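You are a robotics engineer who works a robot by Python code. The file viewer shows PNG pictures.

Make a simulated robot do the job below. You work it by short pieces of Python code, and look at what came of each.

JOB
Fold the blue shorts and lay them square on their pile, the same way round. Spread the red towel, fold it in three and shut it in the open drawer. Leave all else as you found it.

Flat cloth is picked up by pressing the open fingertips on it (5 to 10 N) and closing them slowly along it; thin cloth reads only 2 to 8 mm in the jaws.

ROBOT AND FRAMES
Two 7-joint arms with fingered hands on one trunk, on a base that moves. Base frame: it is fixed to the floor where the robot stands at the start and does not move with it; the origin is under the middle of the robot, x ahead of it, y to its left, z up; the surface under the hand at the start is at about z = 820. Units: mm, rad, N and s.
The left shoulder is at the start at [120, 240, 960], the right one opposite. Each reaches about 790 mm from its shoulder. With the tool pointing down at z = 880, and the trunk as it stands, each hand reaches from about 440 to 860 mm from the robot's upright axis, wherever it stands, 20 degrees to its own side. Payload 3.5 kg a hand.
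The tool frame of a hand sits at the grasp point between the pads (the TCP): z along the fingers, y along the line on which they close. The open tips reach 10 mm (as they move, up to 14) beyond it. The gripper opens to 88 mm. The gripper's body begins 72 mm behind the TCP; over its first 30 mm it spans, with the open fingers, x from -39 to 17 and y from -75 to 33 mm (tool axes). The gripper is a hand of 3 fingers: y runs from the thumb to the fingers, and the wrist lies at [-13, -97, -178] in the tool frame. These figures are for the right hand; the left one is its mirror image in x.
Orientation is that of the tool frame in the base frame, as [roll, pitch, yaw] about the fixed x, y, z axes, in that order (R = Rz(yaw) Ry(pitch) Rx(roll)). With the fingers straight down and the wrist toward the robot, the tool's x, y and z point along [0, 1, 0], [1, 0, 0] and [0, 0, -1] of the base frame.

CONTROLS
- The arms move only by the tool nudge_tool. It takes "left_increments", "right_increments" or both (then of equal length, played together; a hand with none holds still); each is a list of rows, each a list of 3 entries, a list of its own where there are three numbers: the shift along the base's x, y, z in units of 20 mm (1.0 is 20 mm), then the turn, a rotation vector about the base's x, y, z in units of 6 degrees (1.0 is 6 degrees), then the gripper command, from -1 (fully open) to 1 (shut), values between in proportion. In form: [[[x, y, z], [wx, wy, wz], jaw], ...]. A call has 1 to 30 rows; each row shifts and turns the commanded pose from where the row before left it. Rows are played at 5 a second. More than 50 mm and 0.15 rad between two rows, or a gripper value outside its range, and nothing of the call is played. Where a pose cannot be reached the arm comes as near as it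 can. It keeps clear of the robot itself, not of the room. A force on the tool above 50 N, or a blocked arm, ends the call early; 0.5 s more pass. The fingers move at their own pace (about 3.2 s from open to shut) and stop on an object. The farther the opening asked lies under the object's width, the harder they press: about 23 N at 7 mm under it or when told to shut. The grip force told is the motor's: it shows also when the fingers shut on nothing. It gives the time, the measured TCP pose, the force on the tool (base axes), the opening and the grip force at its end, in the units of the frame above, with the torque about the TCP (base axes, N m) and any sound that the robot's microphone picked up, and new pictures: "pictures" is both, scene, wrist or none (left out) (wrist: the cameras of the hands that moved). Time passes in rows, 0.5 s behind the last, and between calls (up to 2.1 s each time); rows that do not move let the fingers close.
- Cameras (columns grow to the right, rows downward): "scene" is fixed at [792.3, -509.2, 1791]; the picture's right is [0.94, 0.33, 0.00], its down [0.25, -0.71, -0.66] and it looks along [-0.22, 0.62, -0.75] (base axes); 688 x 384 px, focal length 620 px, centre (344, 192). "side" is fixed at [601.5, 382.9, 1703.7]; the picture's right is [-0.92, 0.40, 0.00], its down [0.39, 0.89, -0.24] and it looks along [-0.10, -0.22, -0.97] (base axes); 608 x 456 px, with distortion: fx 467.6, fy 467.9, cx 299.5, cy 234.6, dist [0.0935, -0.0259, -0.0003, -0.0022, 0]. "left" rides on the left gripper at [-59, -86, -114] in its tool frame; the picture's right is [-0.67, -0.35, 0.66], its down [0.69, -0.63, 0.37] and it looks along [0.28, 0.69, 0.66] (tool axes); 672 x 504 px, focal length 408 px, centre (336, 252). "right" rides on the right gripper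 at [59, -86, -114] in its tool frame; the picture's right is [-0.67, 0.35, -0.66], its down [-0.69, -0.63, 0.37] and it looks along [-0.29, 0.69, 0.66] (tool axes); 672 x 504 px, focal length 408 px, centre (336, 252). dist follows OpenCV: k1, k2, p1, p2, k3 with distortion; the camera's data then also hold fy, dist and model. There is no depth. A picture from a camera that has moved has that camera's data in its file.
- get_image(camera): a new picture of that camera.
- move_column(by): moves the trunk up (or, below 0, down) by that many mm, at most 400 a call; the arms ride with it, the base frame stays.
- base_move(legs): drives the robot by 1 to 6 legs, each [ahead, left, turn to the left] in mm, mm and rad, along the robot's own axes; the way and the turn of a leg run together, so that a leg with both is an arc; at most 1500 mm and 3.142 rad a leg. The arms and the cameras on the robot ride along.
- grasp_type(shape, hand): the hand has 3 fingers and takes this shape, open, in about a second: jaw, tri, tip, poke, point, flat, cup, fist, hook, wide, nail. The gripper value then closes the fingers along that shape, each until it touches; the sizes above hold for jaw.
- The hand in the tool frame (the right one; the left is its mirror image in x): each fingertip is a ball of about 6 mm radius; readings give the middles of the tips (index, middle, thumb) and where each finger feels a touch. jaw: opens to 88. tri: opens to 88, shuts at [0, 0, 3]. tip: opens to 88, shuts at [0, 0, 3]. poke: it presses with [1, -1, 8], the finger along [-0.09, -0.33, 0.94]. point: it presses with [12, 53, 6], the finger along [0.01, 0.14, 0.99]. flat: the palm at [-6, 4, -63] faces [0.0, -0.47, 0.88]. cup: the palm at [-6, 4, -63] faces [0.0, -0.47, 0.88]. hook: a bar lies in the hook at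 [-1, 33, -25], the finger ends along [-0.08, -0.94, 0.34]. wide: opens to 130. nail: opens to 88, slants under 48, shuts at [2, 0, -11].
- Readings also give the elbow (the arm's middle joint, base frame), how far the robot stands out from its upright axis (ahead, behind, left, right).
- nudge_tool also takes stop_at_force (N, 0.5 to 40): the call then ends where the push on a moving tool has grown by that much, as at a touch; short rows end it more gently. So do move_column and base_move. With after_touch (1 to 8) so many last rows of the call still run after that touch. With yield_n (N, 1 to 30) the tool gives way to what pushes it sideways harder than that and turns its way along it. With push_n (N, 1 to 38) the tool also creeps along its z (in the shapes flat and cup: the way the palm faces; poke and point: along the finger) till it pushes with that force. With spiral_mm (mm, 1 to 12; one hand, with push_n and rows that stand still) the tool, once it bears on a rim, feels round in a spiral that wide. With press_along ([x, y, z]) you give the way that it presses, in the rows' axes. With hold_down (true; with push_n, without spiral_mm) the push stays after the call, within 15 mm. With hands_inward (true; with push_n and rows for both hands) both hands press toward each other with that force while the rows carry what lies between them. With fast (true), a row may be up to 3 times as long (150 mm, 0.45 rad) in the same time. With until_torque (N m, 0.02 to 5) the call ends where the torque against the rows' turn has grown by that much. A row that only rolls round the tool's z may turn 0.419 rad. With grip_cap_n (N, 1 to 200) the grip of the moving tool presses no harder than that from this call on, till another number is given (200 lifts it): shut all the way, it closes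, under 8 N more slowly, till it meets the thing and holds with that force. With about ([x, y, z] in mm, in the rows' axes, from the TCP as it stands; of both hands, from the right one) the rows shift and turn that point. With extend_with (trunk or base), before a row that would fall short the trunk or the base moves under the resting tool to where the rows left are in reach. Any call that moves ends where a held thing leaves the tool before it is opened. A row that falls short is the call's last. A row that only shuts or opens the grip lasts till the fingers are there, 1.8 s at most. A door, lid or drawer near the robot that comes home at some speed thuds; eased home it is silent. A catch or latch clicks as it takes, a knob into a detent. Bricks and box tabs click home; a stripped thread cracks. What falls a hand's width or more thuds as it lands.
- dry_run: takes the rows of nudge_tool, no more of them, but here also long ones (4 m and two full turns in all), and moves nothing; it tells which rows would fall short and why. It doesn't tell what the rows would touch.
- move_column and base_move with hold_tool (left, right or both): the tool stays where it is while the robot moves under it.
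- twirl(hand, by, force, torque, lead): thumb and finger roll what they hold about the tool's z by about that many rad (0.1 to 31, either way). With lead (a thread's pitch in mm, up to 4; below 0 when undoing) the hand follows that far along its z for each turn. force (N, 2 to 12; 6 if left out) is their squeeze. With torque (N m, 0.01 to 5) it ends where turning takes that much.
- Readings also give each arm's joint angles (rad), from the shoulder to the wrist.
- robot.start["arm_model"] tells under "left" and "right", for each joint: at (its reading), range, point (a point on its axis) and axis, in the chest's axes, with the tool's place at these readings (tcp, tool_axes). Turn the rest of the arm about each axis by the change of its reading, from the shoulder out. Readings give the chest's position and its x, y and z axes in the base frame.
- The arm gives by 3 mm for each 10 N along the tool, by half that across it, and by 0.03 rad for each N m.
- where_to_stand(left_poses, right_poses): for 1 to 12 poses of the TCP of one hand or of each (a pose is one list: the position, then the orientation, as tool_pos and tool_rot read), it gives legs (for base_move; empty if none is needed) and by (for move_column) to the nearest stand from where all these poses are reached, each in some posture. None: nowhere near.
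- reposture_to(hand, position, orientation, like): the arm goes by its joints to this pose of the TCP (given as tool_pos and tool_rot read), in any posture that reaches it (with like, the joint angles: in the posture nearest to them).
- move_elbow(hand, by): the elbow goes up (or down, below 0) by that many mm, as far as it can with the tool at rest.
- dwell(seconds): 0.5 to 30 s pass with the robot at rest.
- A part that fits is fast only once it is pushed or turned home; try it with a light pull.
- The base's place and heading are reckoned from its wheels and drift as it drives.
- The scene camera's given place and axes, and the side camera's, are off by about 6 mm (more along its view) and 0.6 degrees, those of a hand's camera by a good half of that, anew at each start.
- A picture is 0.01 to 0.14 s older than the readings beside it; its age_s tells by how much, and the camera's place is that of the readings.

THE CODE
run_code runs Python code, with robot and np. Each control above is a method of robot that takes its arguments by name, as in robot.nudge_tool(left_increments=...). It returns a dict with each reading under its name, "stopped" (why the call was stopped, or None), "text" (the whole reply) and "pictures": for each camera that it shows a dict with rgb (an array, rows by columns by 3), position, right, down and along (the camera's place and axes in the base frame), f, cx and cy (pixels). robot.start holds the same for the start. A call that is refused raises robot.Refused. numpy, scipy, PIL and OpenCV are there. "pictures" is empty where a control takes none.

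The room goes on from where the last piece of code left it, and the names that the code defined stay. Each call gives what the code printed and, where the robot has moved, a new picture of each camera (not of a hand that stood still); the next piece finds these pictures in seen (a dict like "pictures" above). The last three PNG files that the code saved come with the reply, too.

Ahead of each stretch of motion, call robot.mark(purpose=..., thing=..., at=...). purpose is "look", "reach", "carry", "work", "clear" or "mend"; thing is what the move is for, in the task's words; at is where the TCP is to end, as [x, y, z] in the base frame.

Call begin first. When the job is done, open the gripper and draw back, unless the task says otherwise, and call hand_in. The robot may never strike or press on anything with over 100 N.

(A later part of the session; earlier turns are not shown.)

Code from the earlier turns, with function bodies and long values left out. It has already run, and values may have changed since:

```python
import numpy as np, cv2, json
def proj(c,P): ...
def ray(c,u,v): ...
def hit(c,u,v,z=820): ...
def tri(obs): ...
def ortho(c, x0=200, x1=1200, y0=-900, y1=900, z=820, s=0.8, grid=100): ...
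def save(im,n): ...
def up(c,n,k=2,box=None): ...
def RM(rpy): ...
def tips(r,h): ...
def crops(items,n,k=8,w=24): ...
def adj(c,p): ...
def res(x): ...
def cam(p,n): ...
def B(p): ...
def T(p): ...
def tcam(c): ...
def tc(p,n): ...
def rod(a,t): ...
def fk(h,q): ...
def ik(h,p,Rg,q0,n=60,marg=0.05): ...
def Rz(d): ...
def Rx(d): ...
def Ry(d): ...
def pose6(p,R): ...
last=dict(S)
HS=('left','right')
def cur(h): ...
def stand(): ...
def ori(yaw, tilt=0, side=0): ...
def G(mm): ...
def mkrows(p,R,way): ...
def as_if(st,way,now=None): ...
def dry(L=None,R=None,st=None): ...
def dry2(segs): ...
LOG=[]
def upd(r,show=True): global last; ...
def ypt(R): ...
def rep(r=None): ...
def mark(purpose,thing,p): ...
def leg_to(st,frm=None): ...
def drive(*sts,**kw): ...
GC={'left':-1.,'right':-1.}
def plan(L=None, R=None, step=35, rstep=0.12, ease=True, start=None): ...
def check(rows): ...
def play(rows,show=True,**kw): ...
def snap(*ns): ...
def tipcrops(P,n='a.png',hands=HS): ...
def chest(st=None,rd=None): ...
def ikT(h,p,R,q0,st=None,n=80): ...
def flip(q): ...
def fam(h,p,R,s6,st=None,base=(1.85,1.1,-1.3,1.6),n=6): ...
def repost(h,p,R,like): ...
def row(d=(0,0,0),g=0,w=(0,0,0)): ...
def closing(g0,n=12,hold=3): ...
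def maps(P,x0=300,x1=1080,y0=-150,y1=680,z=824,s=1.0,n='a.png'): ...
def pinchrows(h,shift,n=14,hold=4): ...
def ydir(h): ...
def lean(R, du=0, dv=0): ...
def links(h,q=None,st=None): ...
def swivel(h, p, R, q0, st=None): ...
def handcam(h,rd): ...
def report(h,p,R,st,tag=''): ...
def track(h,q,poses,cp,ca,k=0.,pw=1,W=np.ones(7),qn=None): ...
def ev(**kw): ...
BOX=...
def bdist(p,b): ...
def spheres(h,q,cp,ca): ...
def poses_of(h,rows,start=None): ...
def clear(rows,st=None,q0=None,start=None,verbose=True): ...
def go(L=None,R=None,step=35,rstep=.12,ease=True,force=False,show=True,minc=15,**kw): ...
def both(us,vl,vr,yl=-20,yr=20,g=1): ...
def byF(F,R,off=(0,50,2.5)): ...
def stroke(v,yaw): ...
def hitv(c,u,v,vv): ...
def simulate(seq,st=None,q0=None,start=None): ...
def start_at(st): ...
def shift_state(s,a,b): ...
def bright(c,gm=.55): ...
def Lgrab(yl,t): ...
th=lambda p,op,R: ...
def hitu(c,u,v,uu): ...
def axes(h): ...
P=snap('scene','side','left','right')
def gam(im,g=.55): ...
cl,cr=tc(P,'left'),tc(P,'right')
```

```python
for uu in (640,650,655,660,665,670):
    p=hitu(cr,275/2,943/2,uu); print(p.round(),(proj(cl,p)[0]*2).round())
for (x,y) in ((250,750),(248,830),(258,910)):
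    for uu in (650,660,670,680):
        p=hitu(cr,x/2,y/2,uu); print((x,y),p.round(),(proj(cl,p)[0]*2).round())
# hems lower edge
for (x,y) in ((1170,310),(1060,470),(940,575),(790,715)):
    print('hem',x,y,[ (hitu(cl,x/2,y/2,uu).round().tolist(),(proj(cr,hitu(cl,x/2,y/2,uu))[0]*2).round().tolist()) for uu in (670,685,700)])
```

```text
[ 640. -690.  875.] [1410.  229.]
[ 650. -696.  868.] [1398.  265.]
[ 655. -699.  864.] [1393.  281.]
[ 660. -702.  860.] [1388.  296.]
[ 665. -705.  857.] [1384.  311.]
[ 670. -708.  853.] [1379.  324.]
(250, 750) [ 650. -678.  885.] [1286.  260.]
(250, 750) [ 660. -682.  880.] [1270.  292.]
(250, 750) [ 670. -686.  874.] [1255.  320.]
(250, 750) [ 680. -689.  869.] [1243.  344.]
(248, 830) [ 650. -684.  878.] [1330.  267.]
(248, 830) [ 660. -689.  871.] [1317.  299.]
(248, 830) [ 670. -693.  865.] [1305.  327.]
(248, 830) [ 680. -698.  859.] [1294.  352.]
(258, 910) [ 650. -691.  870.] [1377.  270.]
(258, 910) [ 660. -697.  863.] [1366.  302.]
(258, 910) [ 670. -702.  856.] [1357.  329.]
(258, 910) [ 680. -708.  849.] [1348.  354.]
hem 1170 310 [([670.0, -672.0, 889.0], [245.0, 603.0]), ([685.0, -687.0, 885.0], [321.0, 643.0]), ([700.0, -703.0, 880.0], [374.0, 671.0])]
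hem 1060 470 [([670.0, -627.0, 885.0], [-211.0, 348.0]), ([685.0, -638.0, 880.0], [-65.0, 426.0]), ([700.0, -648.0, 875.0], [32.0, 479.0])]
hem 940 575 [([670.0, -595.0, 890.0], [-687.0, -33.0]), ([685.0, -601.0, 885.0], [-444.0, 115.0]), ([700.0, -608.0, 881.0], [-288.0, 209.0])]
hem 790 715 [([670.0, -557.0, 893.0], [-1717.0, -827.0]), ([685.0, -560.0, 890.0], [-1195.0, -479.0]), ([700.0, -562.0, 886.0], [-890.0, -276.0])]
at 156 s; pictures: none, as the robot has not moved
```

```python
for (x,y) in ((1003,790),(1000,945),(972,1005),(930,810),(870,1000),(880,825),(790,1000),(628,810),(598,1000),(470,875)):
    o,d=ray(cr,x/2,y/2)
    print((x,y),[ (o+d*t/np.linalg.norm(d)).round().tolist() for t in (130,160,190,220)])
up(gam(P['right']['rgb'],.45),'a.png',4,(230,350,560,504))
up(gam(P['left']['rgb'],.45),'b.png',4,(480,0,672,260))
```

```text
(1003, 790) [[640.0, -757.0, 938.0], [656.0, -783.0, 940.0], [672.0, -808.0, 943.0], [688.0, -833.0, 945.0]]
(1000, 945) [[630.0, -764.0, 922.0], [644.0, -790.0, 921.0], [657.0, -817.0, 920.0], [671.0, -844.0, 919.0]]
(972, 1005) [[628.0, -764.0, 914.0], [641.0, -791.0, 911.0], [654.0, -818.0, 909.0], [667.0, -845.0, 906.0]]
(930, 810) [[645.0, -755.0, 929.0], [662.0, -780.0, 929.0], [679.0, -804.0, 929.0], [696.0, -829.0, 930.0]]
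(870, 1000) [[635.0, -759.0, 905.0], [650.0, -785.0, 900.0], [665.0, -810.0, 895.0], [679.0, -836.0, 890.0]]
(880, 825) [[647.0, -753.0, 922.0], [665.0, -777.0, 921.0], [683.0, -801.0, 920.0], [700.0, -826.0, 919.0]]
(790, 1000) [[640.0, -754.0, 897.0], [656.0, -778.0, 890.0], [672.0, -803.0, 883.0], [688.0, -827.0, 876.0]]
(628, 810) [[665.0, -732.0, 897.0], [687.0, -752.0, 890.0], [709.0, -772.0, 883.0], [730.0, -791.0, 877.0]]
(598, 1000) [[650.0, -739.0, 879.0], [669.0, -760.0, 867.0], [687.0, -781.0, 856.0], [705.0, -802.0, 845.0]]
(470, 875) [[666.0, -721.0, 876.0], [688.0, -738.0, 865.0], [710.0, -754.0, 853.0], [732.0, -771.0, 841.0]]
at 156 s; pictures: a.png, b.png
```

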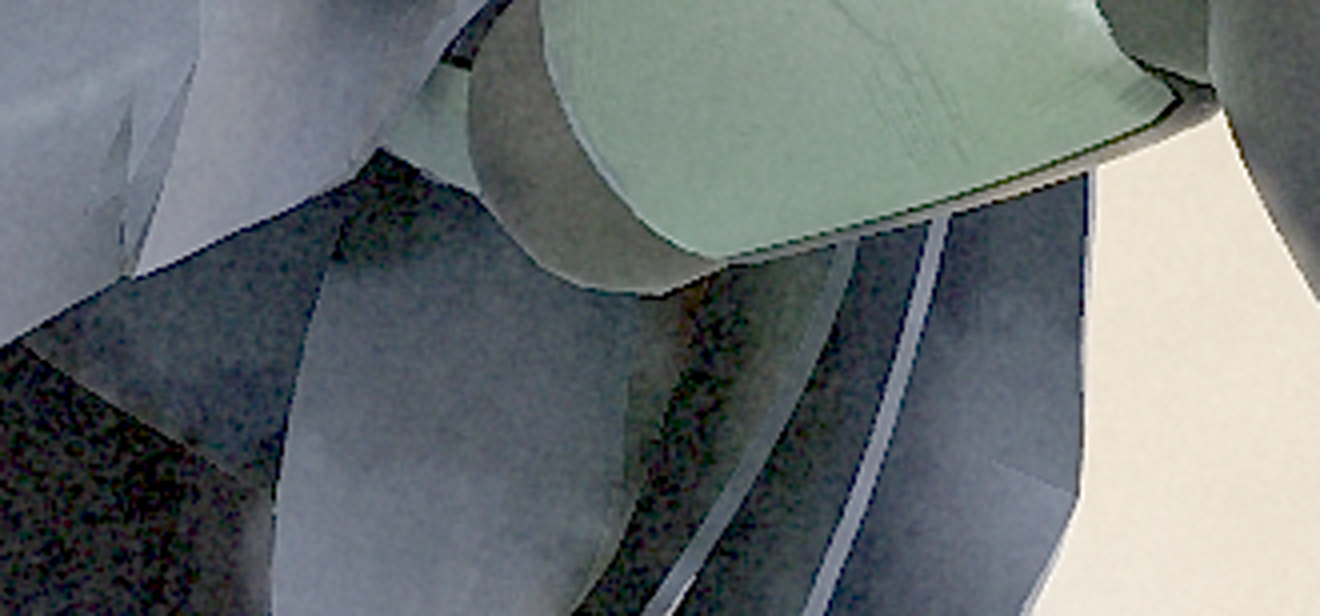

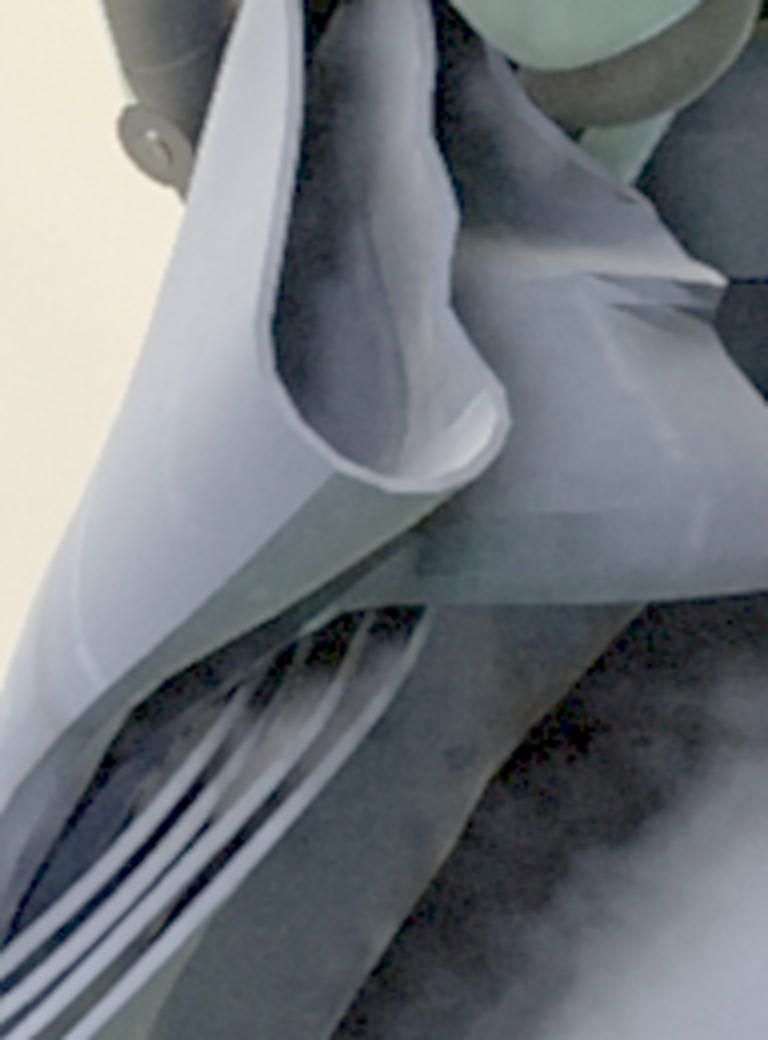

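```python
RL=ori(-31,45);RR=ori(-13,47)
seq=[('back',[((633,-547,914),RL,1)],[((646,-728,918),RR,1)]),
     ('down',[((651,-544,895),RL,1),((663,-542,877),ori(-31,44),1)],[((664,-725,899),RR,1),((676,-723,881),ori(-13,46),1)])]
simulate(seq)
mark('carry','blue shorts onto their pile',(676,-723,881))
go(seq[0][1],seq[0][2],step=14)
P=snap('side','left','right')
save(np.hstack([gam(P['left']['rgb']),gam(P['right']['rgb'])]),'b.png')
save(ortho(tc(P,'side'),450,1000,-950,-350,865,1.6,50),'c.png')
```

```text
back
  clr left (61, 'cuff', 'pile', 0) elbow end [ 579. -169.  975.] q [1.92, 0.47, -1.3, 1.74, 0.71, -1.82, 2.15] margin 0.77 err 0
  clr right (47, 'cam', 'pile', 0) elbow end [ 182. -778. 1024.] q [1.75, 1.53, -1.42, 1.91, 0.2, -0.72, 1.97] margin 0.60 err 0
down
  clr left (45, 'cuff', 'pile', 3) elbow end [ 584. -157.  960.] q [1.87, 0.5, -1.36, 1.69, 0.6, -1.68, 2.13] margin 0.78 err 0
  clr right (29, 'cam', 'pile', 3) elbow end [ 215. -773. 1001.] q [1.68, 1.4, -1.41, 1.8, 0.13, -0.73, 2.0] margin 0.62 err 0
t 157.8 stopped: None stand [  78.9 -211.6  -21.7] chest [235.9, -169.9, 975.8]
  left [ 633.3 -546.7  914.2] [-30.7  44.9  -0.1] F [ 1.7 -1.4 -1.2] gap 3.1 grip 22.9 q [1.92, 0.48, -1.31, 1.75, 0.72, -1.83, 2.16]
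  right [ 645.8 -727.9  917.8] [-13.3  46.8   0.3] F [ 2.2 -0.2 -2. ] gap 7.2 grip 22.7 q [1.78, 1.54, -1.46, 1.92, 0.19, -0.73, 2.0]
  > left joints allow a turn about the tool's z of: [1.571, -1.047]
  > right joints allow a turn about the tool's z of: [1.222, -5.236]
  > stops so far: 1
at 158 s; pictures: scene, right, left, side, b.png, c.png
```

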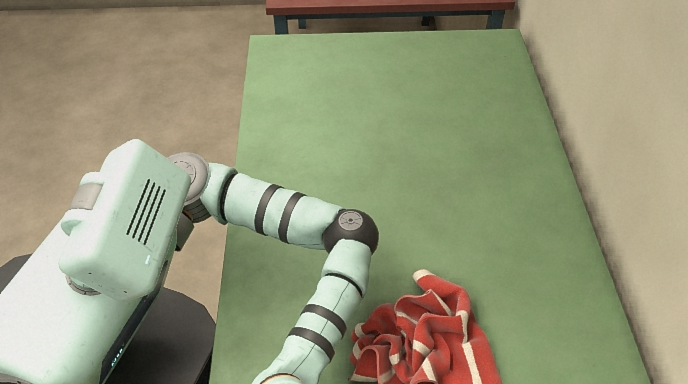

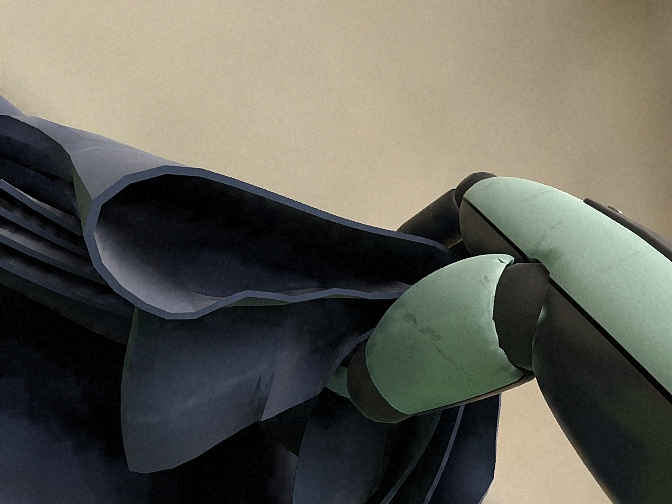

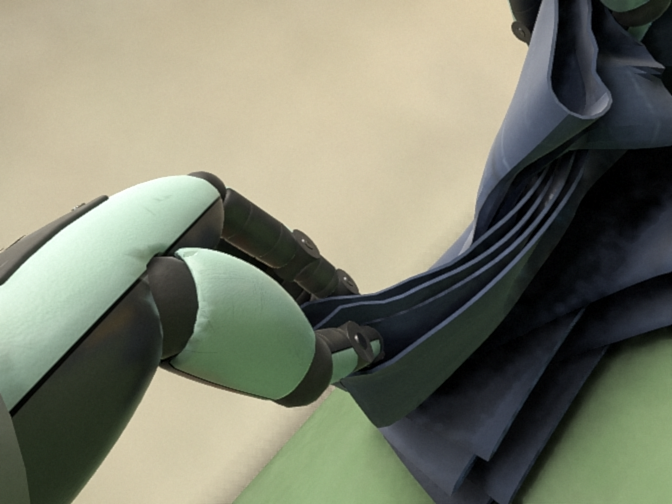

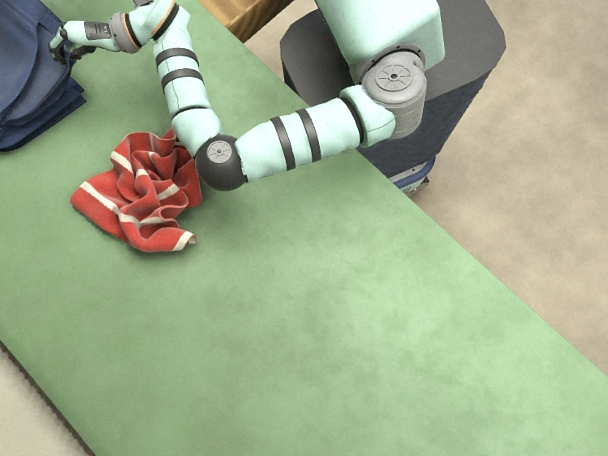

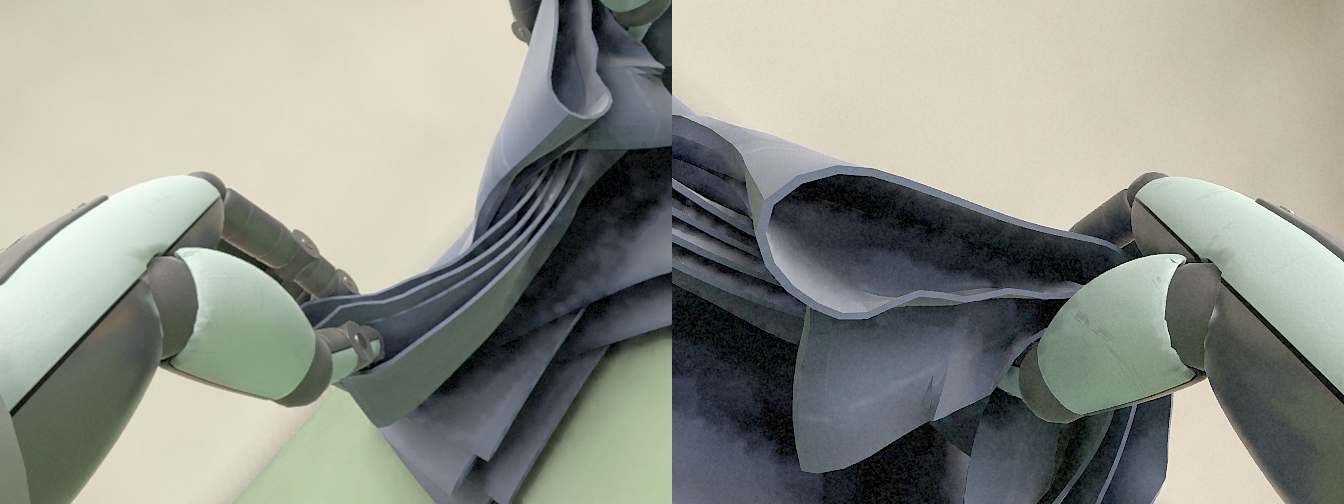

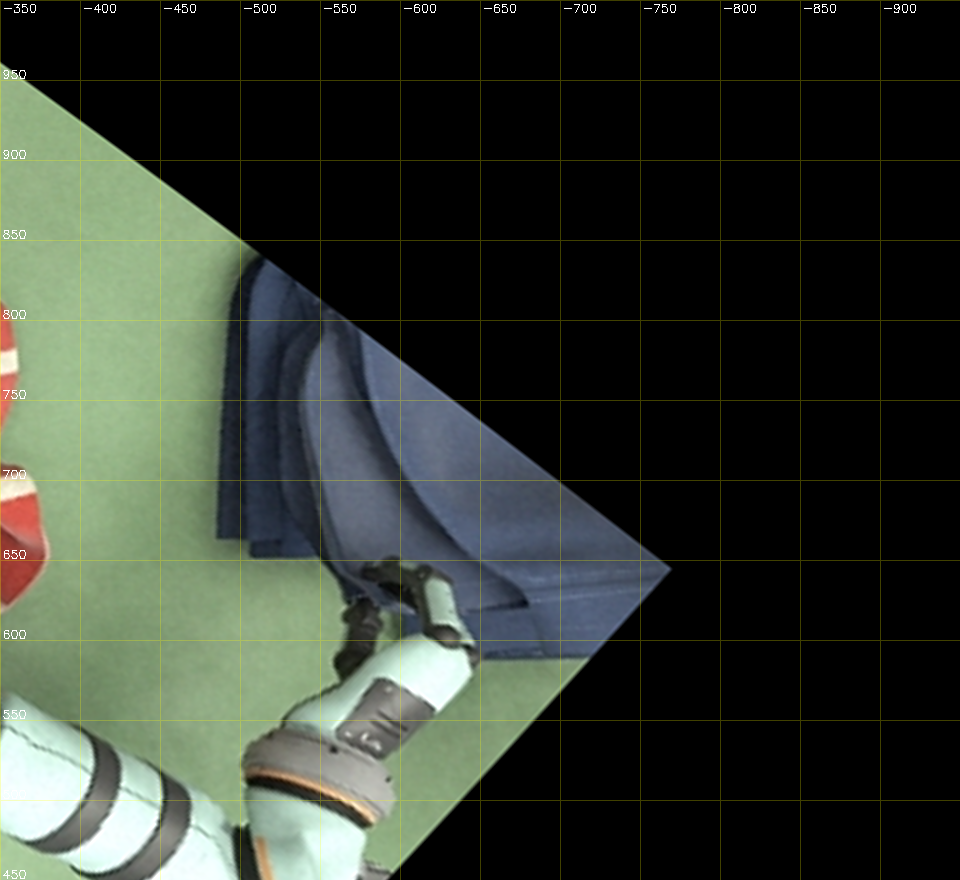

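```python
go([((637,-546,903),RL,1),((652,-544,890),RL,1),((663,-542,877),ori(-31,44),1)],
   [((650,-727,907),RR,1),((665,-725,894),RR,1),((676,-723,881),ori(-13,46),1)],step=9)
P=snap('side','left','right')
save(np.hstack([gam(P['left']['rgb']),gam(P['right']['rgb'])]),'b.png')
save(ortho(tc(P,'side'),450,1000,-950,-350,865,1.6,50),'c.png')
```

```text
t 160.4 stopped: None stand [  78.9 -211.6  -21.7] chest [235.0, -169.8, 976.2]
  left [ 662.9 -542.7  877.5] [-31.   44.3   0.2] F [-1.6 -3.9 -0.9] gap 3.1 grip 23.2 q [1.88, 0.5, -1.38, 1.68, 0.61, -1.69, 2.15]
  right [ 675.4 -722.1  882.6] [-13.2  46.4   0.2] F [-0.4 -0.3  3.3] gap 7.2 grip 23.8 q [1.7, 1.4, -1.44, 1.81, 0.11, -0.74, 2.04]
  > left joints allow a turn about the tool's z of: [2.443, -1.222]
  > right joints allow a turn about the tool's z of: [2.269, -5.236]
  > stops so far: 1
at 160 s; pictures: scene, right, left, side, b.png, c.png
```

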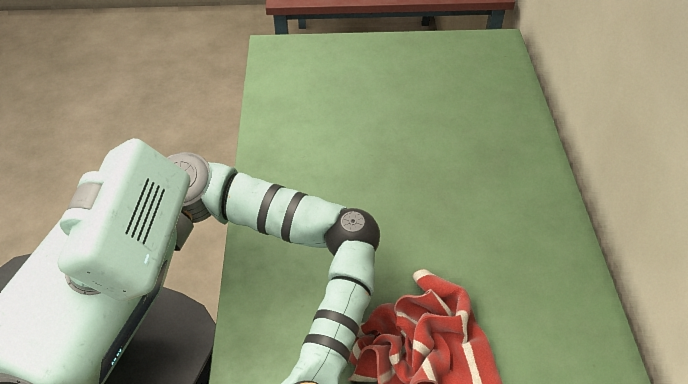

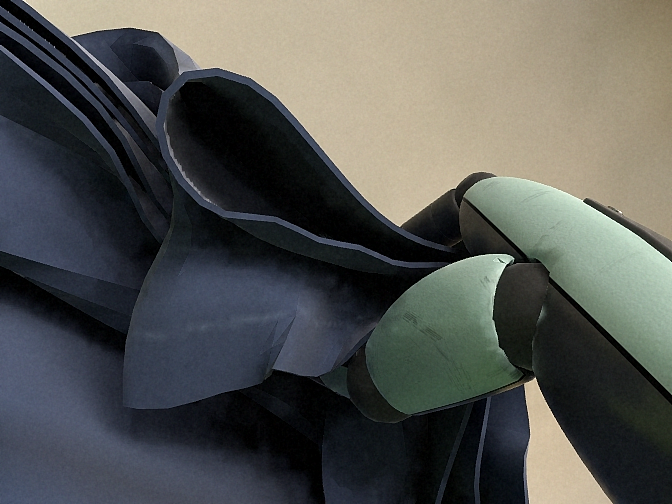

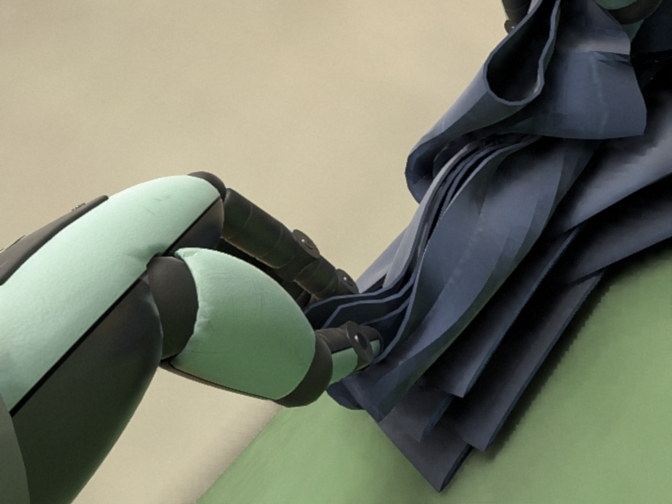

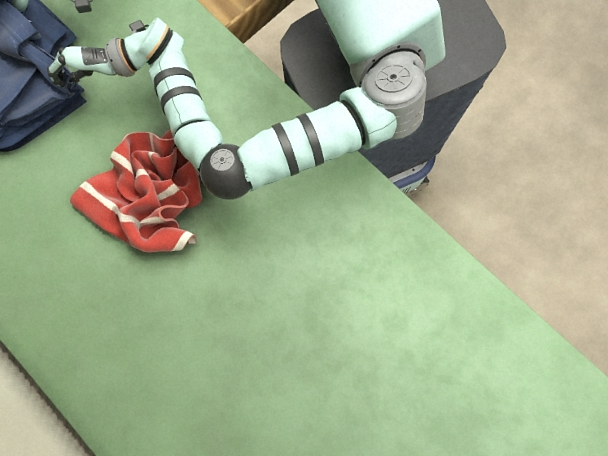

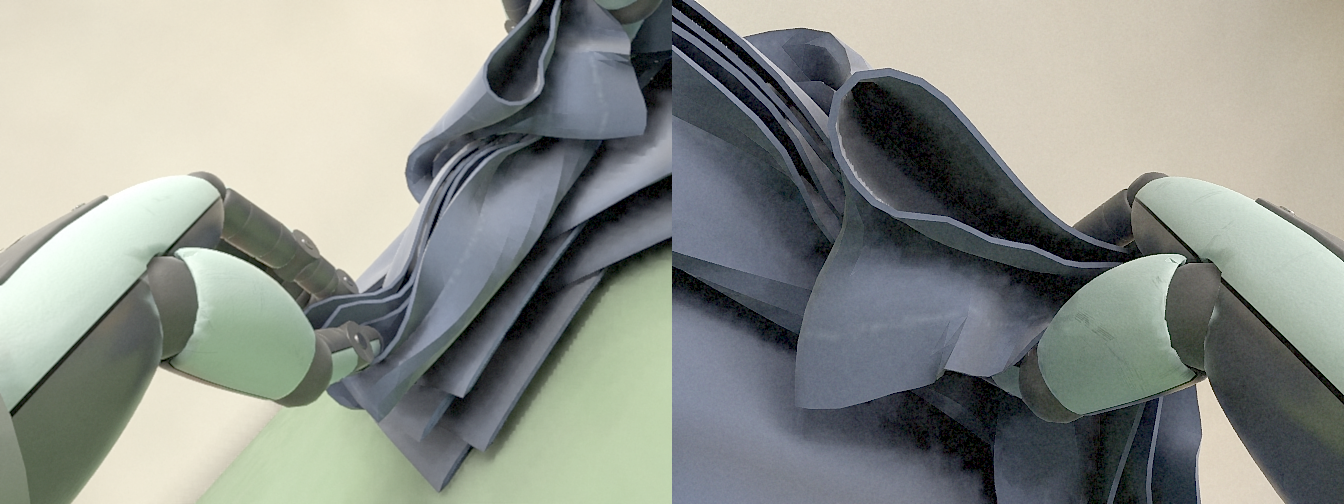

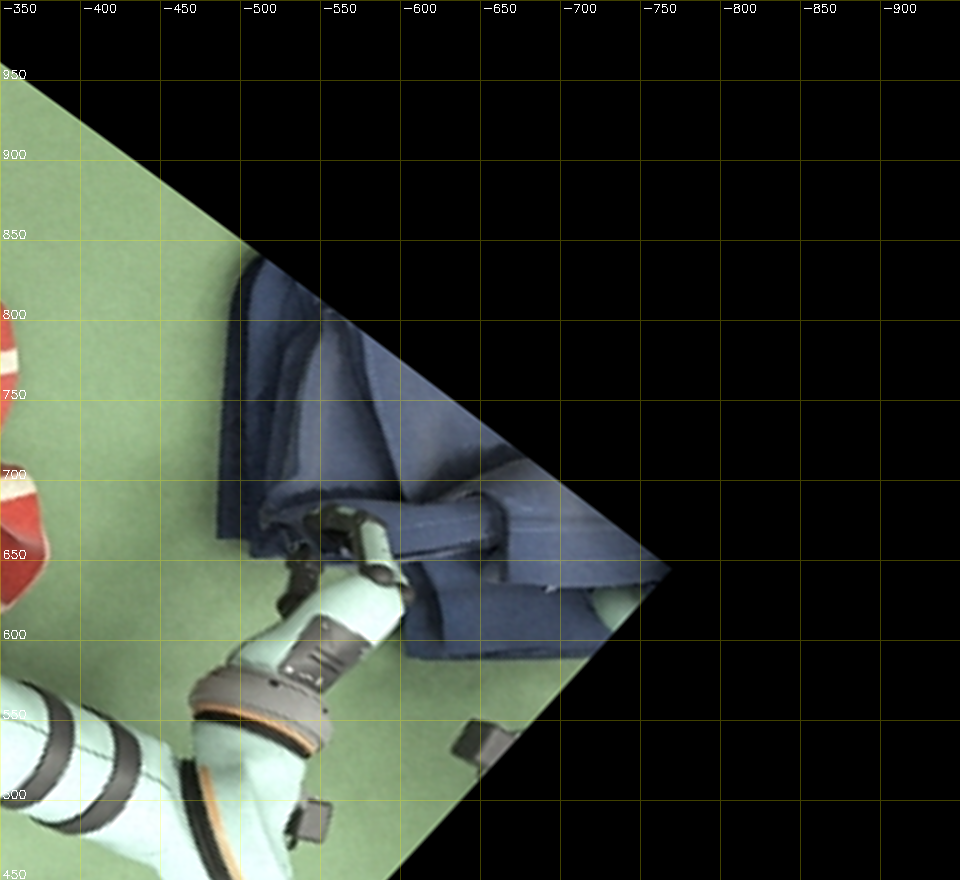

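```python
print(type(LOG),len(LOG),type(LOG[-1]))
for r in LOG[-12:]:
    try:
        print(round(r['time'],1) if 'time' in r else None,[ (T(r[h+'_tool_pos']).round().tolist(), np.round(r[h+'_tool_rot'],2).tolist()) for h in HS], {k:r[k] for k in r if 'base' in k})
    except Exception as e: print(e, r if not isinstance(r,dict) else list(r)[:50]); break
cl,cr=tc(P,'left'),tc(P,'right')
print('flap corner',tri([(cl,645,135),(cr,125,406)]))
print('kink',tri([(cl,631,55),(cr,272,372)]))
```

```text
<class 'list'> 55 <class 'dict'>
None [([385.0, 509.0, 881.0], [2.71, 0.0, 1.36]), ([333.0, 345.0, 829.0], [1.92, 0.0, 1.85])] {}
None [([314.0, 509.0, 881.0], [2.71, 0.0, 1.36]), ([333.0, 345.0, 829.0], [1.92, 0.0, 1.85])] {}
None [([293.0, 546.0, 825.0], [2.1, -0.0, 1.33]), ([333.0, 345.0, 829.0], [1.92, 0.0, 1.85])] {}
None [([336.0, 528.0, 803.0], [1.71, 0.01, 1.36]), ([333.0, 346.0, 829.0], [1.92, 0.0, 1.85])] {}
None [([329.0, 527.0, 825.0], [1.89, -0.0, 1.37]), ([333.0, 345.0, 829.0], [1.92, 0.0, 1.85])] {}
None [([329.0, 527.0, 825.0], [1.89, -0.0, 1.37]), ([333.0, 346.0, 829.0], [1.92, 0.0, 1.85])] {}
None [([436.0, 520.0, 1060.0], [2.3, -0.0, 1.37]), ([440.0, 340.0, 1062.0], [2.3, -0.0, 1.86])] {}
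None [([389.0, 257.0, 1091.0], [2.31, 0.0, 1.44]), ([401.0, 78.0, 1093.0], [2.2, -0.0, 1.76])] {}
None [([793.0, -553.0, 1091.0], [2.31, 0.0, 1.4]), ([799.0, -732.0, 1093.0], [2.2, -0.0, 1.72])] {}
None [([684.0, -556.0, 910.0], [2.36, 0.0, 1.4]), ([697.0, -737.0, 913.0], [2.32, 0.0, 1.72])] {}
None [([633.0, -547.0, 914.0], [2.36, 0.0, 1.4]), ([646.0, -728.0, 918.0], [2.33, -0.0, 1.71])] {}
None [([663.0, -543.0, 878.0], [2.37, -0.0, 1.4]), ([675.0, -722.0, 883.0], [2.33, -0.0, 1.71])] {}
flap corner (array([ 634.14969768, -669.80876846,  847.37732444]), [np.float64(0.6747983255474538), np.float64(0.6747983255473796)])
kink (array([ 631.52455563, -689.6470727 ,  872.29871679]), [np.float64(0.27749883916808116), np.float64(0.27749883916811713)])
at 160 s; pictures: none, as the robot has not moved
```

```python
RL=ori(-31,45);RR=ori(-13,47)
pr=[(690,-722,960),(742,-722,1038),(795,-722,1072),(792,-722,1020),(745,-722,955),(679,-723,911)]
off=[(-13,180,-4),(-10,180,-2),(-7,180,-2),(-8,180,-2),(-11,180,-3),(-13,181,-4)]
Lw=[(np.add(p,o),RL,1) for p,o in zip(pr,off)];Rw=[(p,RR,1) for p in pr]
simulate([('relay',Lw,Rw)])
mark('mend','blue shorts: lay them again, square on the pile',pr[-1])
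go(Lw,Rw,step=20)
P=snap('side','left','right')
save(np.hstack([gam(P['left']['rgb']),gam(P['right']['rgb'])]),'b.png')
save(ortho(tc(P,'side'),450,1000,-950,-350,865,1.6,50),'c.png')
```

```text
relay
  clr left (55, 'cuff', 'pile', 0) elbow end [ 584. -154.  960.] q [1.85, 0.51, -1.26, 1.69, 0.6, -1.69, 2.04] margin 0.80 err 0
  clr right (39, 'cam', 'pile', 0) elbow end [ 213. -773. 1004.] q [1.67, 1.41, -1.32, 1.79, 0.23, -0.72, 1.88] margin 0.71 err 0
t 166.6 stopped: None stand [  78.9 -211.6  -21.7] chest [236.0, -169.8, 975.2]
  left [ 666.4 -541.6  906.2] [-30.9  44.8   0. ] F [-0.6 -2.4 -2.2] gap 3.1 grip 23.6 q [1.89, 0.52, -1.3, 1.7, 0.63, -1.7, 2.08]
  right [ 680.4 -724.5  909.2] [-12.9  46.8  -0.2] F [ 0.6 -1.6 -1.1] gap 7.2 grip 23.2 q [1.71, 1.42, -1.36, 1.8, 0.22, -0.71, 1.91]
  > left joints allow a turn about the tool's z of: [2.618, -1.222]
  > right joints allow a turn about the tool's z of: [1.396, -5.236]
  > stops so far: 1
at 167 s; pictures: scene, right, left, side, b.png, c.png
```

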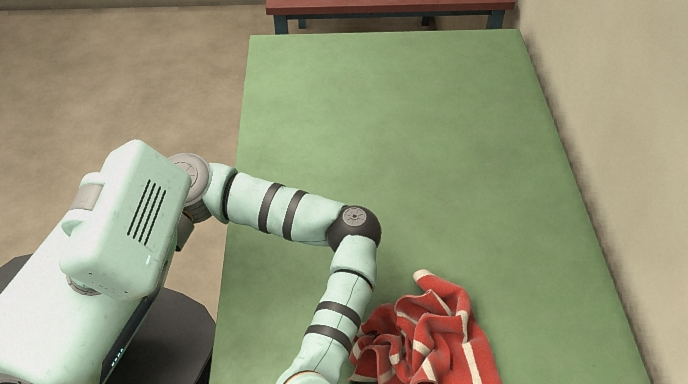

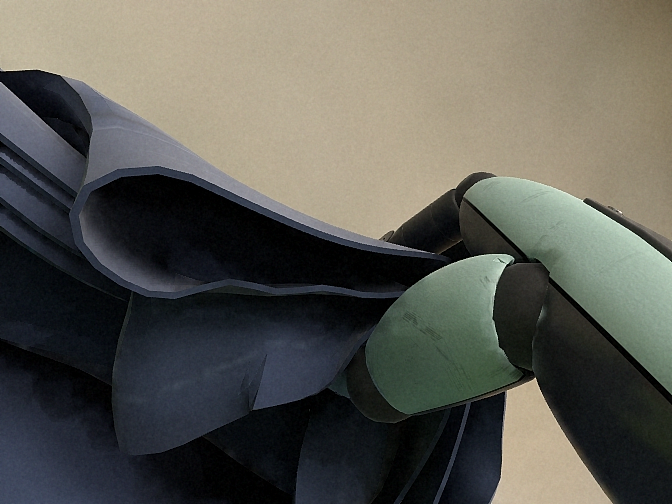

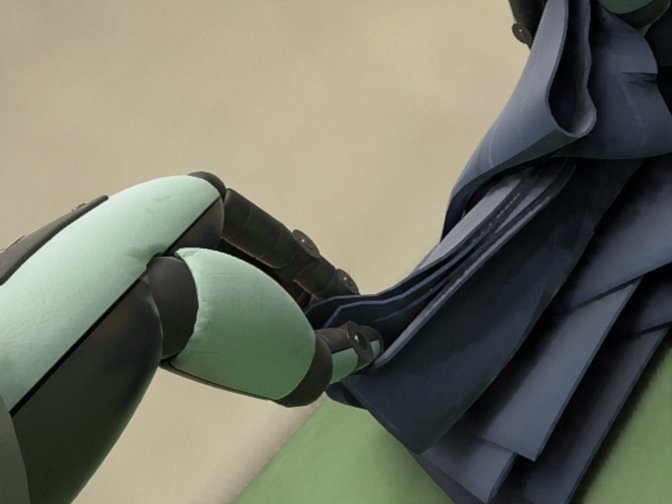

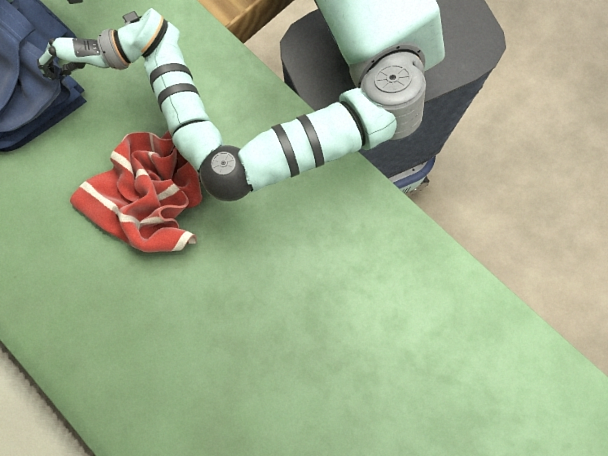

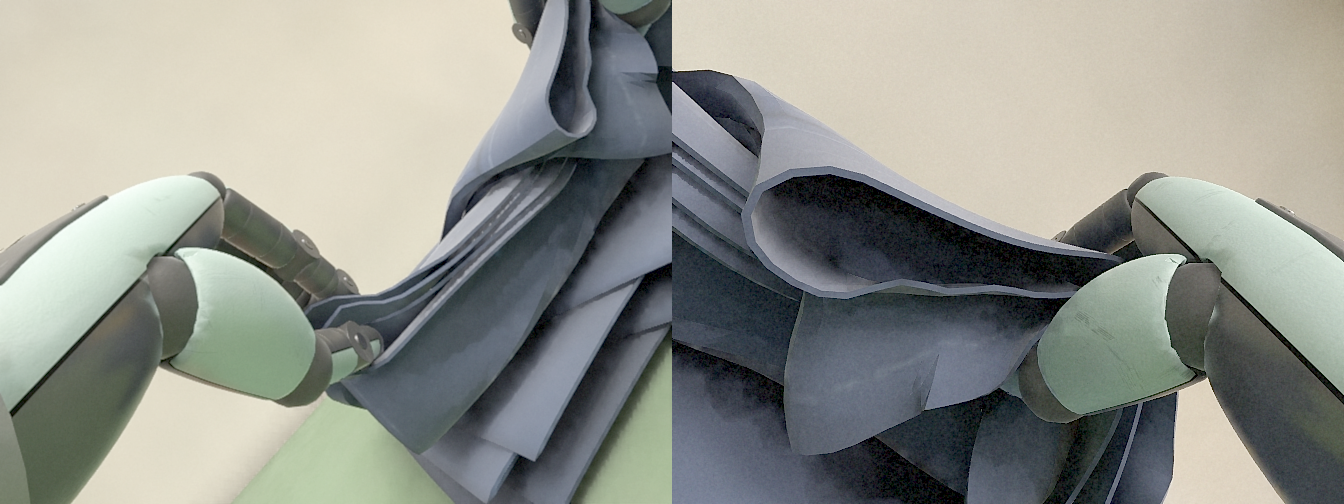

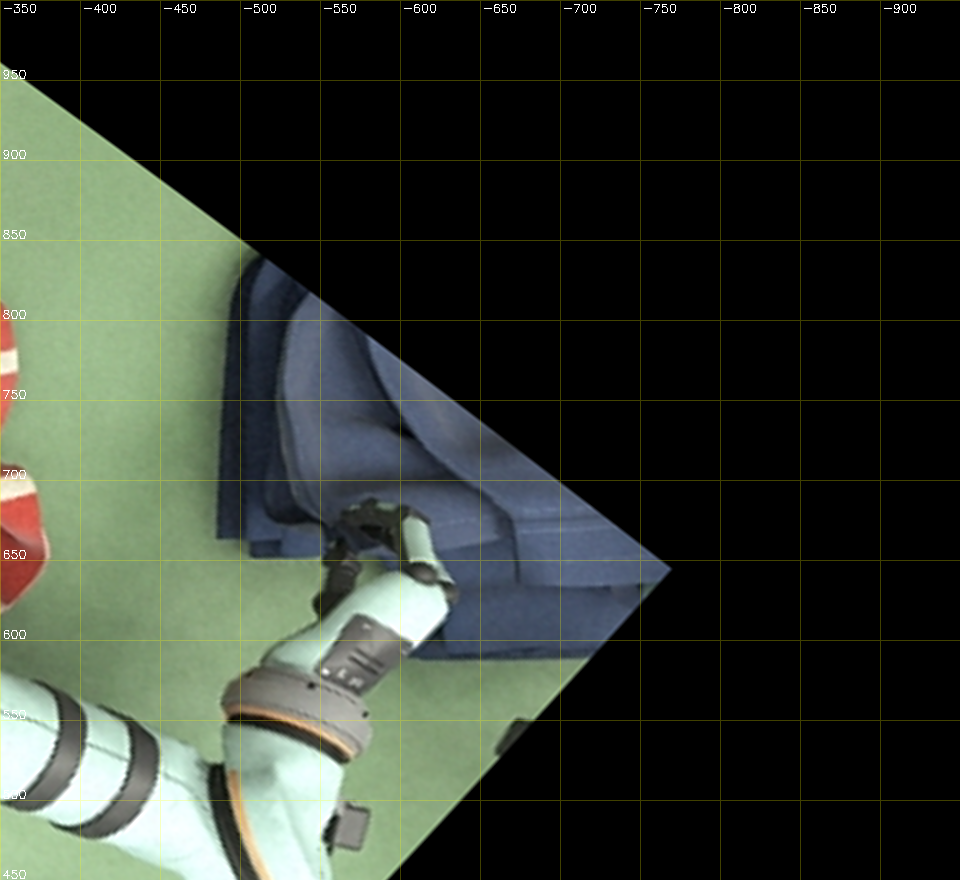

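```python
mark('carry','blue shorts onto their pile',(660,-723,893))
go([((646,-540,878),ori(-31,47),1)],[((660,-724,893),ori(-13,50),1)],step=10)
P=snap('side','left','right')
save(np.hstack([gam(P['left']['rgb']),gam(P['right']['rgb'])]),'b.png')
save(ortho(tc(P,'side'),450,1000,-950,-350,865,1.6,50),'c.png')
```

```text
t 168.2 stopped: None stand [  78.9 -211.6  -21.7] chest [235.7, -169.8, 975.8]
  left [ 645.6 -540.1  877.2] [-31.1  46.8  -0.3] F [-0.5 -3.1 -1.2] gap 3.1 grip 23.0 q [1.82, 0.48, -1.34, 1.75, 0.55, -1.77, 2.16]
  right [ 659.6 -723.7  893.1] [-12.7  50.   -0.1] F [ 1.5 -1.  -0.8] gap 7.2 grip 22.7 q [1.6, 1.46, -1.33, 1.88, 0.02, -0.76, 2.08]
  > left joints allow a turn about the tool's z of: [2.618, -1.222]
  > right joints allow a turn about the tool's z of: [2.269, -5.061]
  > stops so far: 1
at 168 s; pictures: scene, right, left, side, b.png, c.png
```

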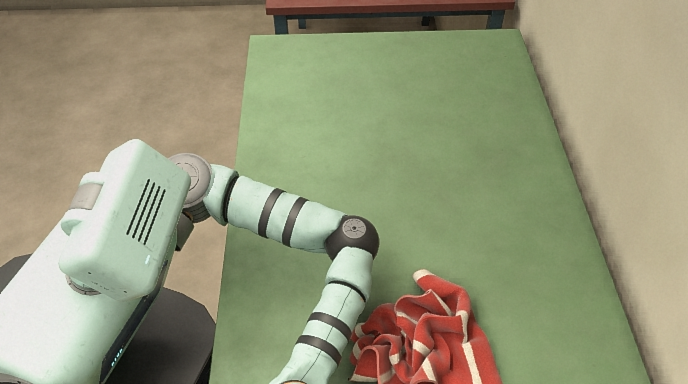

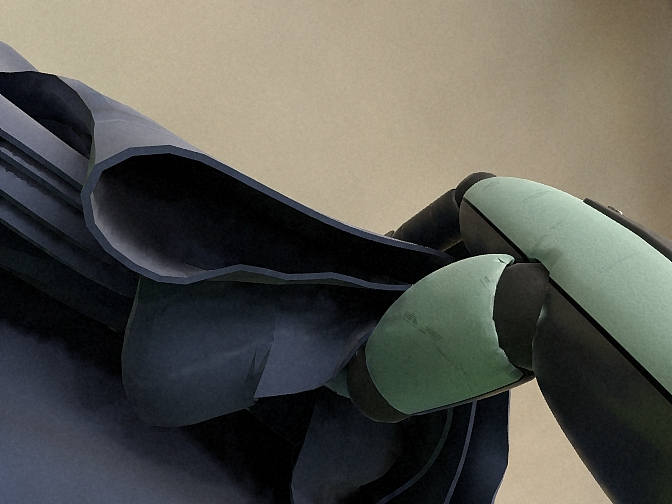

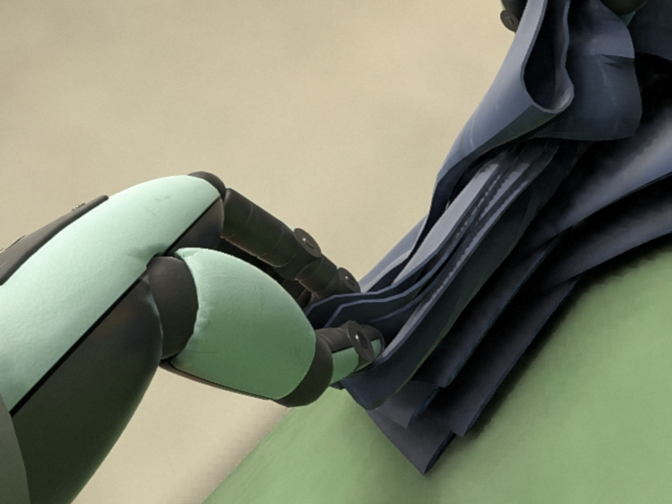

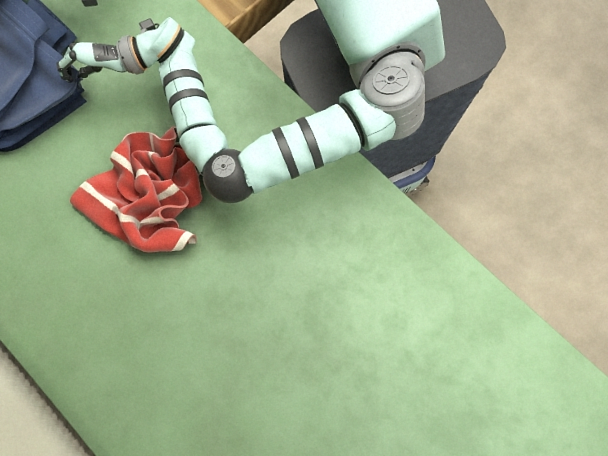

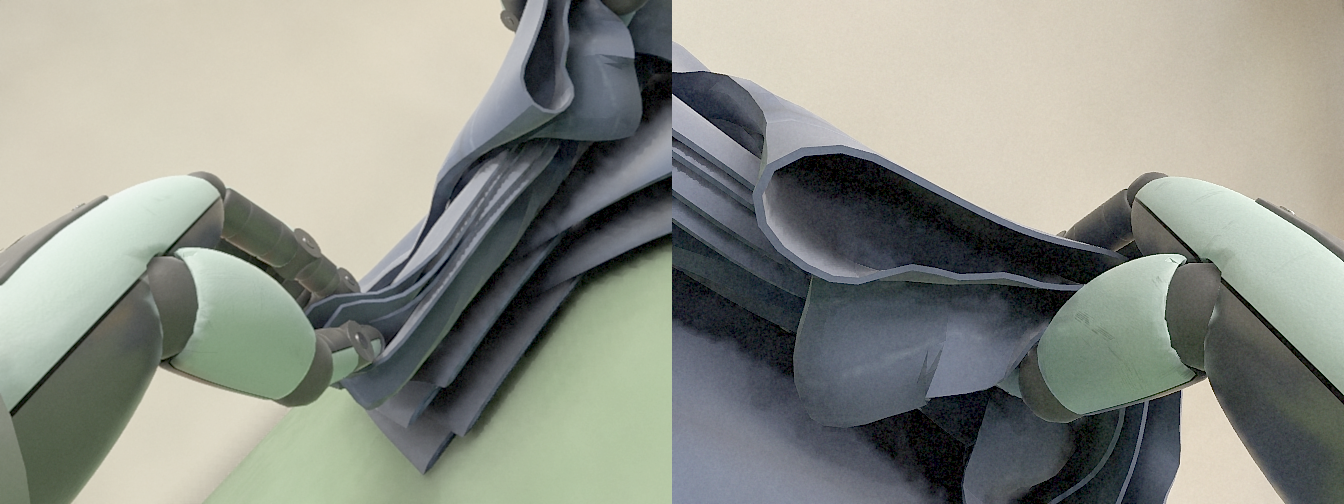

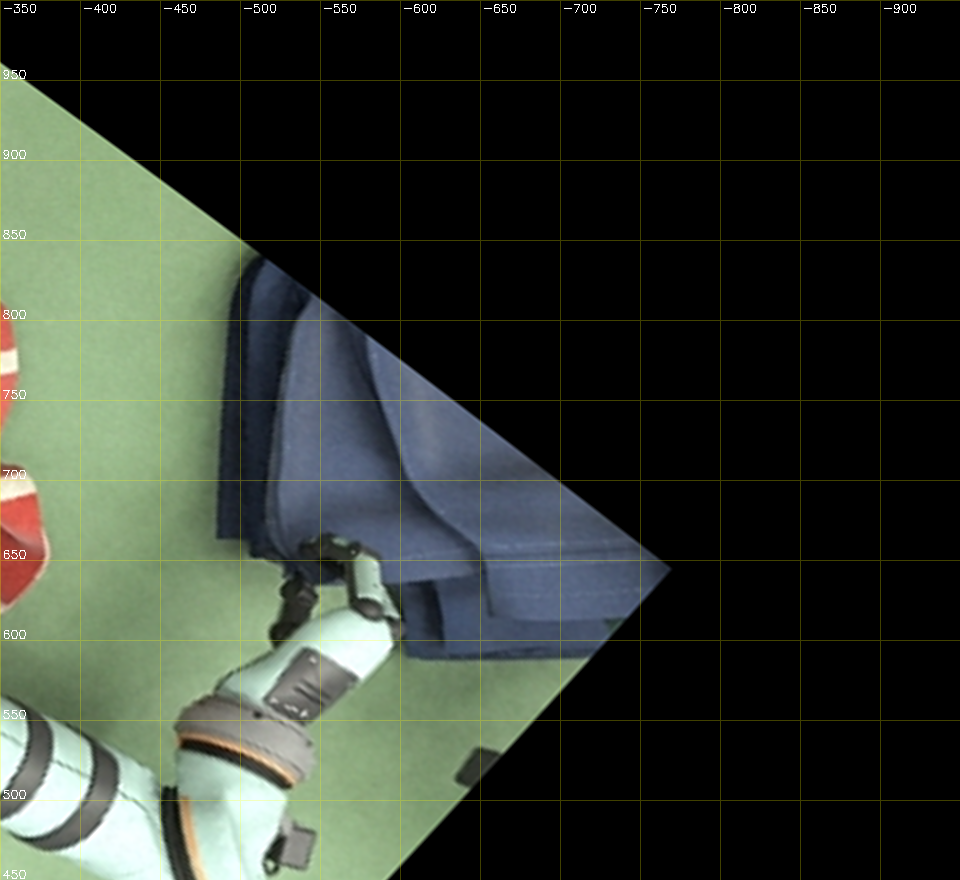

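```python
RL=ori(-31,47);RR=ori(-13,50)
mark('clear','blue shorts',(560,-470,920))
rows={'left':[row((-.5,0,-1.5),G(22))]*4}
play(rows,show=False)
go(L=[((605,-517,874),RL,G(22)),((565,-470,925),ori(-28,42),G(30))],step=18)
mark('work','blue shorts: smooth out the waistband corner',(652,-664,889))
play({'right':[row((-1,0,-.5),G(30))]*5},show=False)
go(R=[((652,-664,889),RR,G(30))],step=10)
P=snap('side','left','right')
save(np.hstack([gam(P['left']['rgb']),gam(P['right']['rgb'])]),'b.png')
save(ortho(tc(P,'side'),450,1000,-950,-350,865,1.6,50),'c.png')
```

```text
DRY: every row is in reach
  clr left (13, 'elbow', 'table', 8) elbow end [ 571. -159.  893.] q [1.64, 0.4, -0.99, 2.12, 0.91, -2.46, 2.2] margin 0.39 err 0
Traceback (most recent call last):
  File "code102", line 5, in <module>
    go(L=[((605,-517,874),RL,G(22)),((565,-470,925),ori(-28,42),G(30))],step=18)
    ~~^^^^^^^^^^^^^^^^^^^^^^^^^^^^^^^^^^^^^^^^^^^^^^^^^^^^^^^^^^^^^^^^^^^^^^^^^^
  File "code51", line 32, in go
    if not force: raise RuntimeError('short')
                  ^^^^^^^^^^^^^^^^^^^^^^^^^^^
RuntimeError: short
at 169 s; pictures: scene, left, side
```

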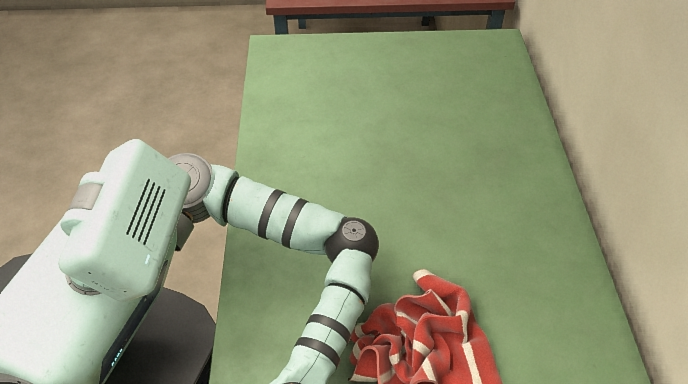

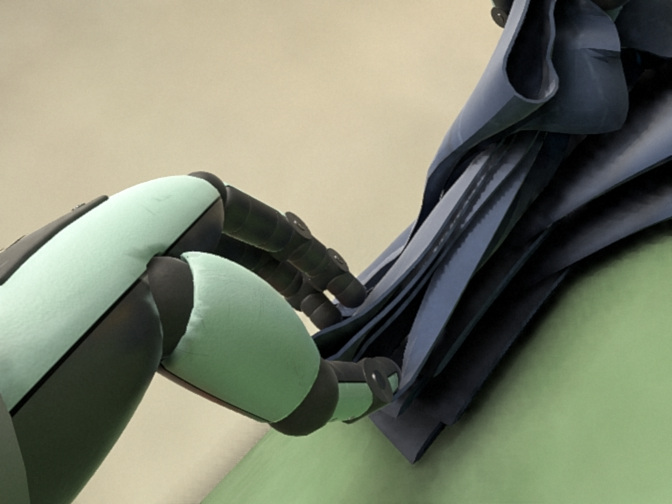

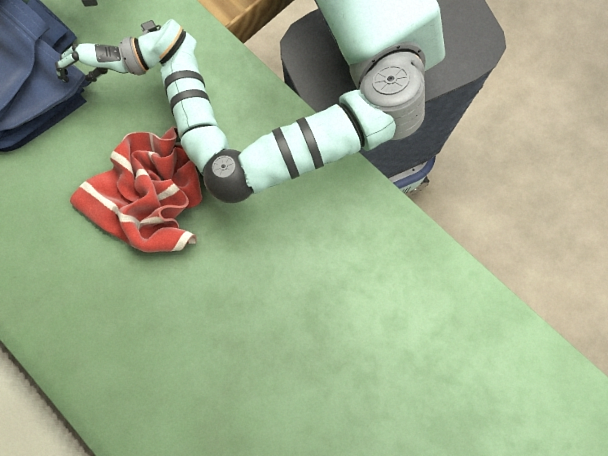

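```python
BOX['towel']=([565,-410,820],[825,-140,885])
for end in [((600,-480,930),ori(-31,25)),((620,-470,950),ori(-35,20)),((610,-490,940),ori(-40,25)),((640,-460,960),ori(-30,15))]:
    simulate([(str(end[0]),[((612,-520,874),ori(-31,44),G(24)),(end[0],end[1],G(30))],None)])
```

```text
(600, -480, 930)
  clr left (-15, 'elbow', 'towel', 1) elbow end [ 590. -139.  967.] q [1.84, 0.55, -0.98, 1.93, 1.26, -2.14, 2.07] margin 0.56 err 0
(620, -470, 950)
  clr left (-15, 'elbow', 'towel', 1) elbow end [ 596. -114.  999.] q [1.91, 0.66, -0.97, 1.87, 1.37, -1.95, 1.88] margin 0.57 err 0
(610, -490, 940)
  clr left (-15, 'elbow', 'towel', 1) elbow end [ 596. -115.  996.] q [1.91, 0.66, -1.05, 1.91, 1.2, -1.79, 1.83] margin 0.56 err 0
(640, -460, 960)
  clr left (-15, 'elbow', 'towel', 1) elbow end [ 594. -121. 1002.] q [1.92, 0.64, -0.91, 1.76, 1.49, -2.06, 1.88] margin 0.58 err 0
at 169 s; pictures: none, as the robot has not moved
```

```python
del BOX['towel']
go(L=[((612,-520,875),ori(-31,43),G(24)),((620,-465,955),ori(-35,20),G(40))],step=20)
mark('work','blue shorts: smooth out the waistband corner',(652,-664,889))
play({'right':[row((-1,0,-.5),G(30))]*5},show=False)
go(R=[((652,-664,889),RR,G(30))],step=10)
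P=snap('side','left','right')
save(np.hstack([gam(P['left']['rgb']),gam(P['right']['rgb'])]),'b.png')
save(ortho(tc(P,'side'),450,1000,-950,-350,865,1.6,50),'c.png')
```

```text
t 171.8 stopped: None stand [  78.9 -211.6  -21.7] chest [236.5, -169.8, 974.4]
  left [ 621.4 -470.5  951.2] [-33.8  20.5  -0.5] F [  5.2 -24.7  -4.8] gap 51.0 grip 0.0 q [1.94, 0.68, -1.0, 1.88, 1.38, -1.95, 1.92]
  right [ 657.6 -713.3  895.4] [-10.8  50.2  -0.8] F [-7.5 20.3  0. ] gap 4.1 grip 23.2 q [1.6, 1.47, -1.33, 1.91, 0.02, -0.77, 2.07]
  > left joints allow a turn about the tool's z of: [2.618, -1.222]
  > stops so far: 1
t 175.8 stopped: None stand [  78.9 -211.6  -21.7] chest [235.6, -169.8, 975.7]
  left [ 619.8 -465.1  954.5] [-34.9  19.9  -0. ] F [-2.3 -1.2 -0.6] gap 39.5 grip 0.0 q [1.94, 0.69, -0.99, 1.89, 1.4, -1.94, 1.9]
  right [ 651.7 -664.2  888.9] [-12.7  49.9  -0.1] F [ 0.7 -2.3 -0.1] gap 30.0 grip 0.1 q [1.61, 1.4, -1.32, 2.03, 0.14, -1.01, 2.08]
  > right joints allow a turn about the tool's z of: [2.443, -5.236]
  > stops so far: 1
at 176 s; pictures: scene, right, left, side, b.png, c.png
```

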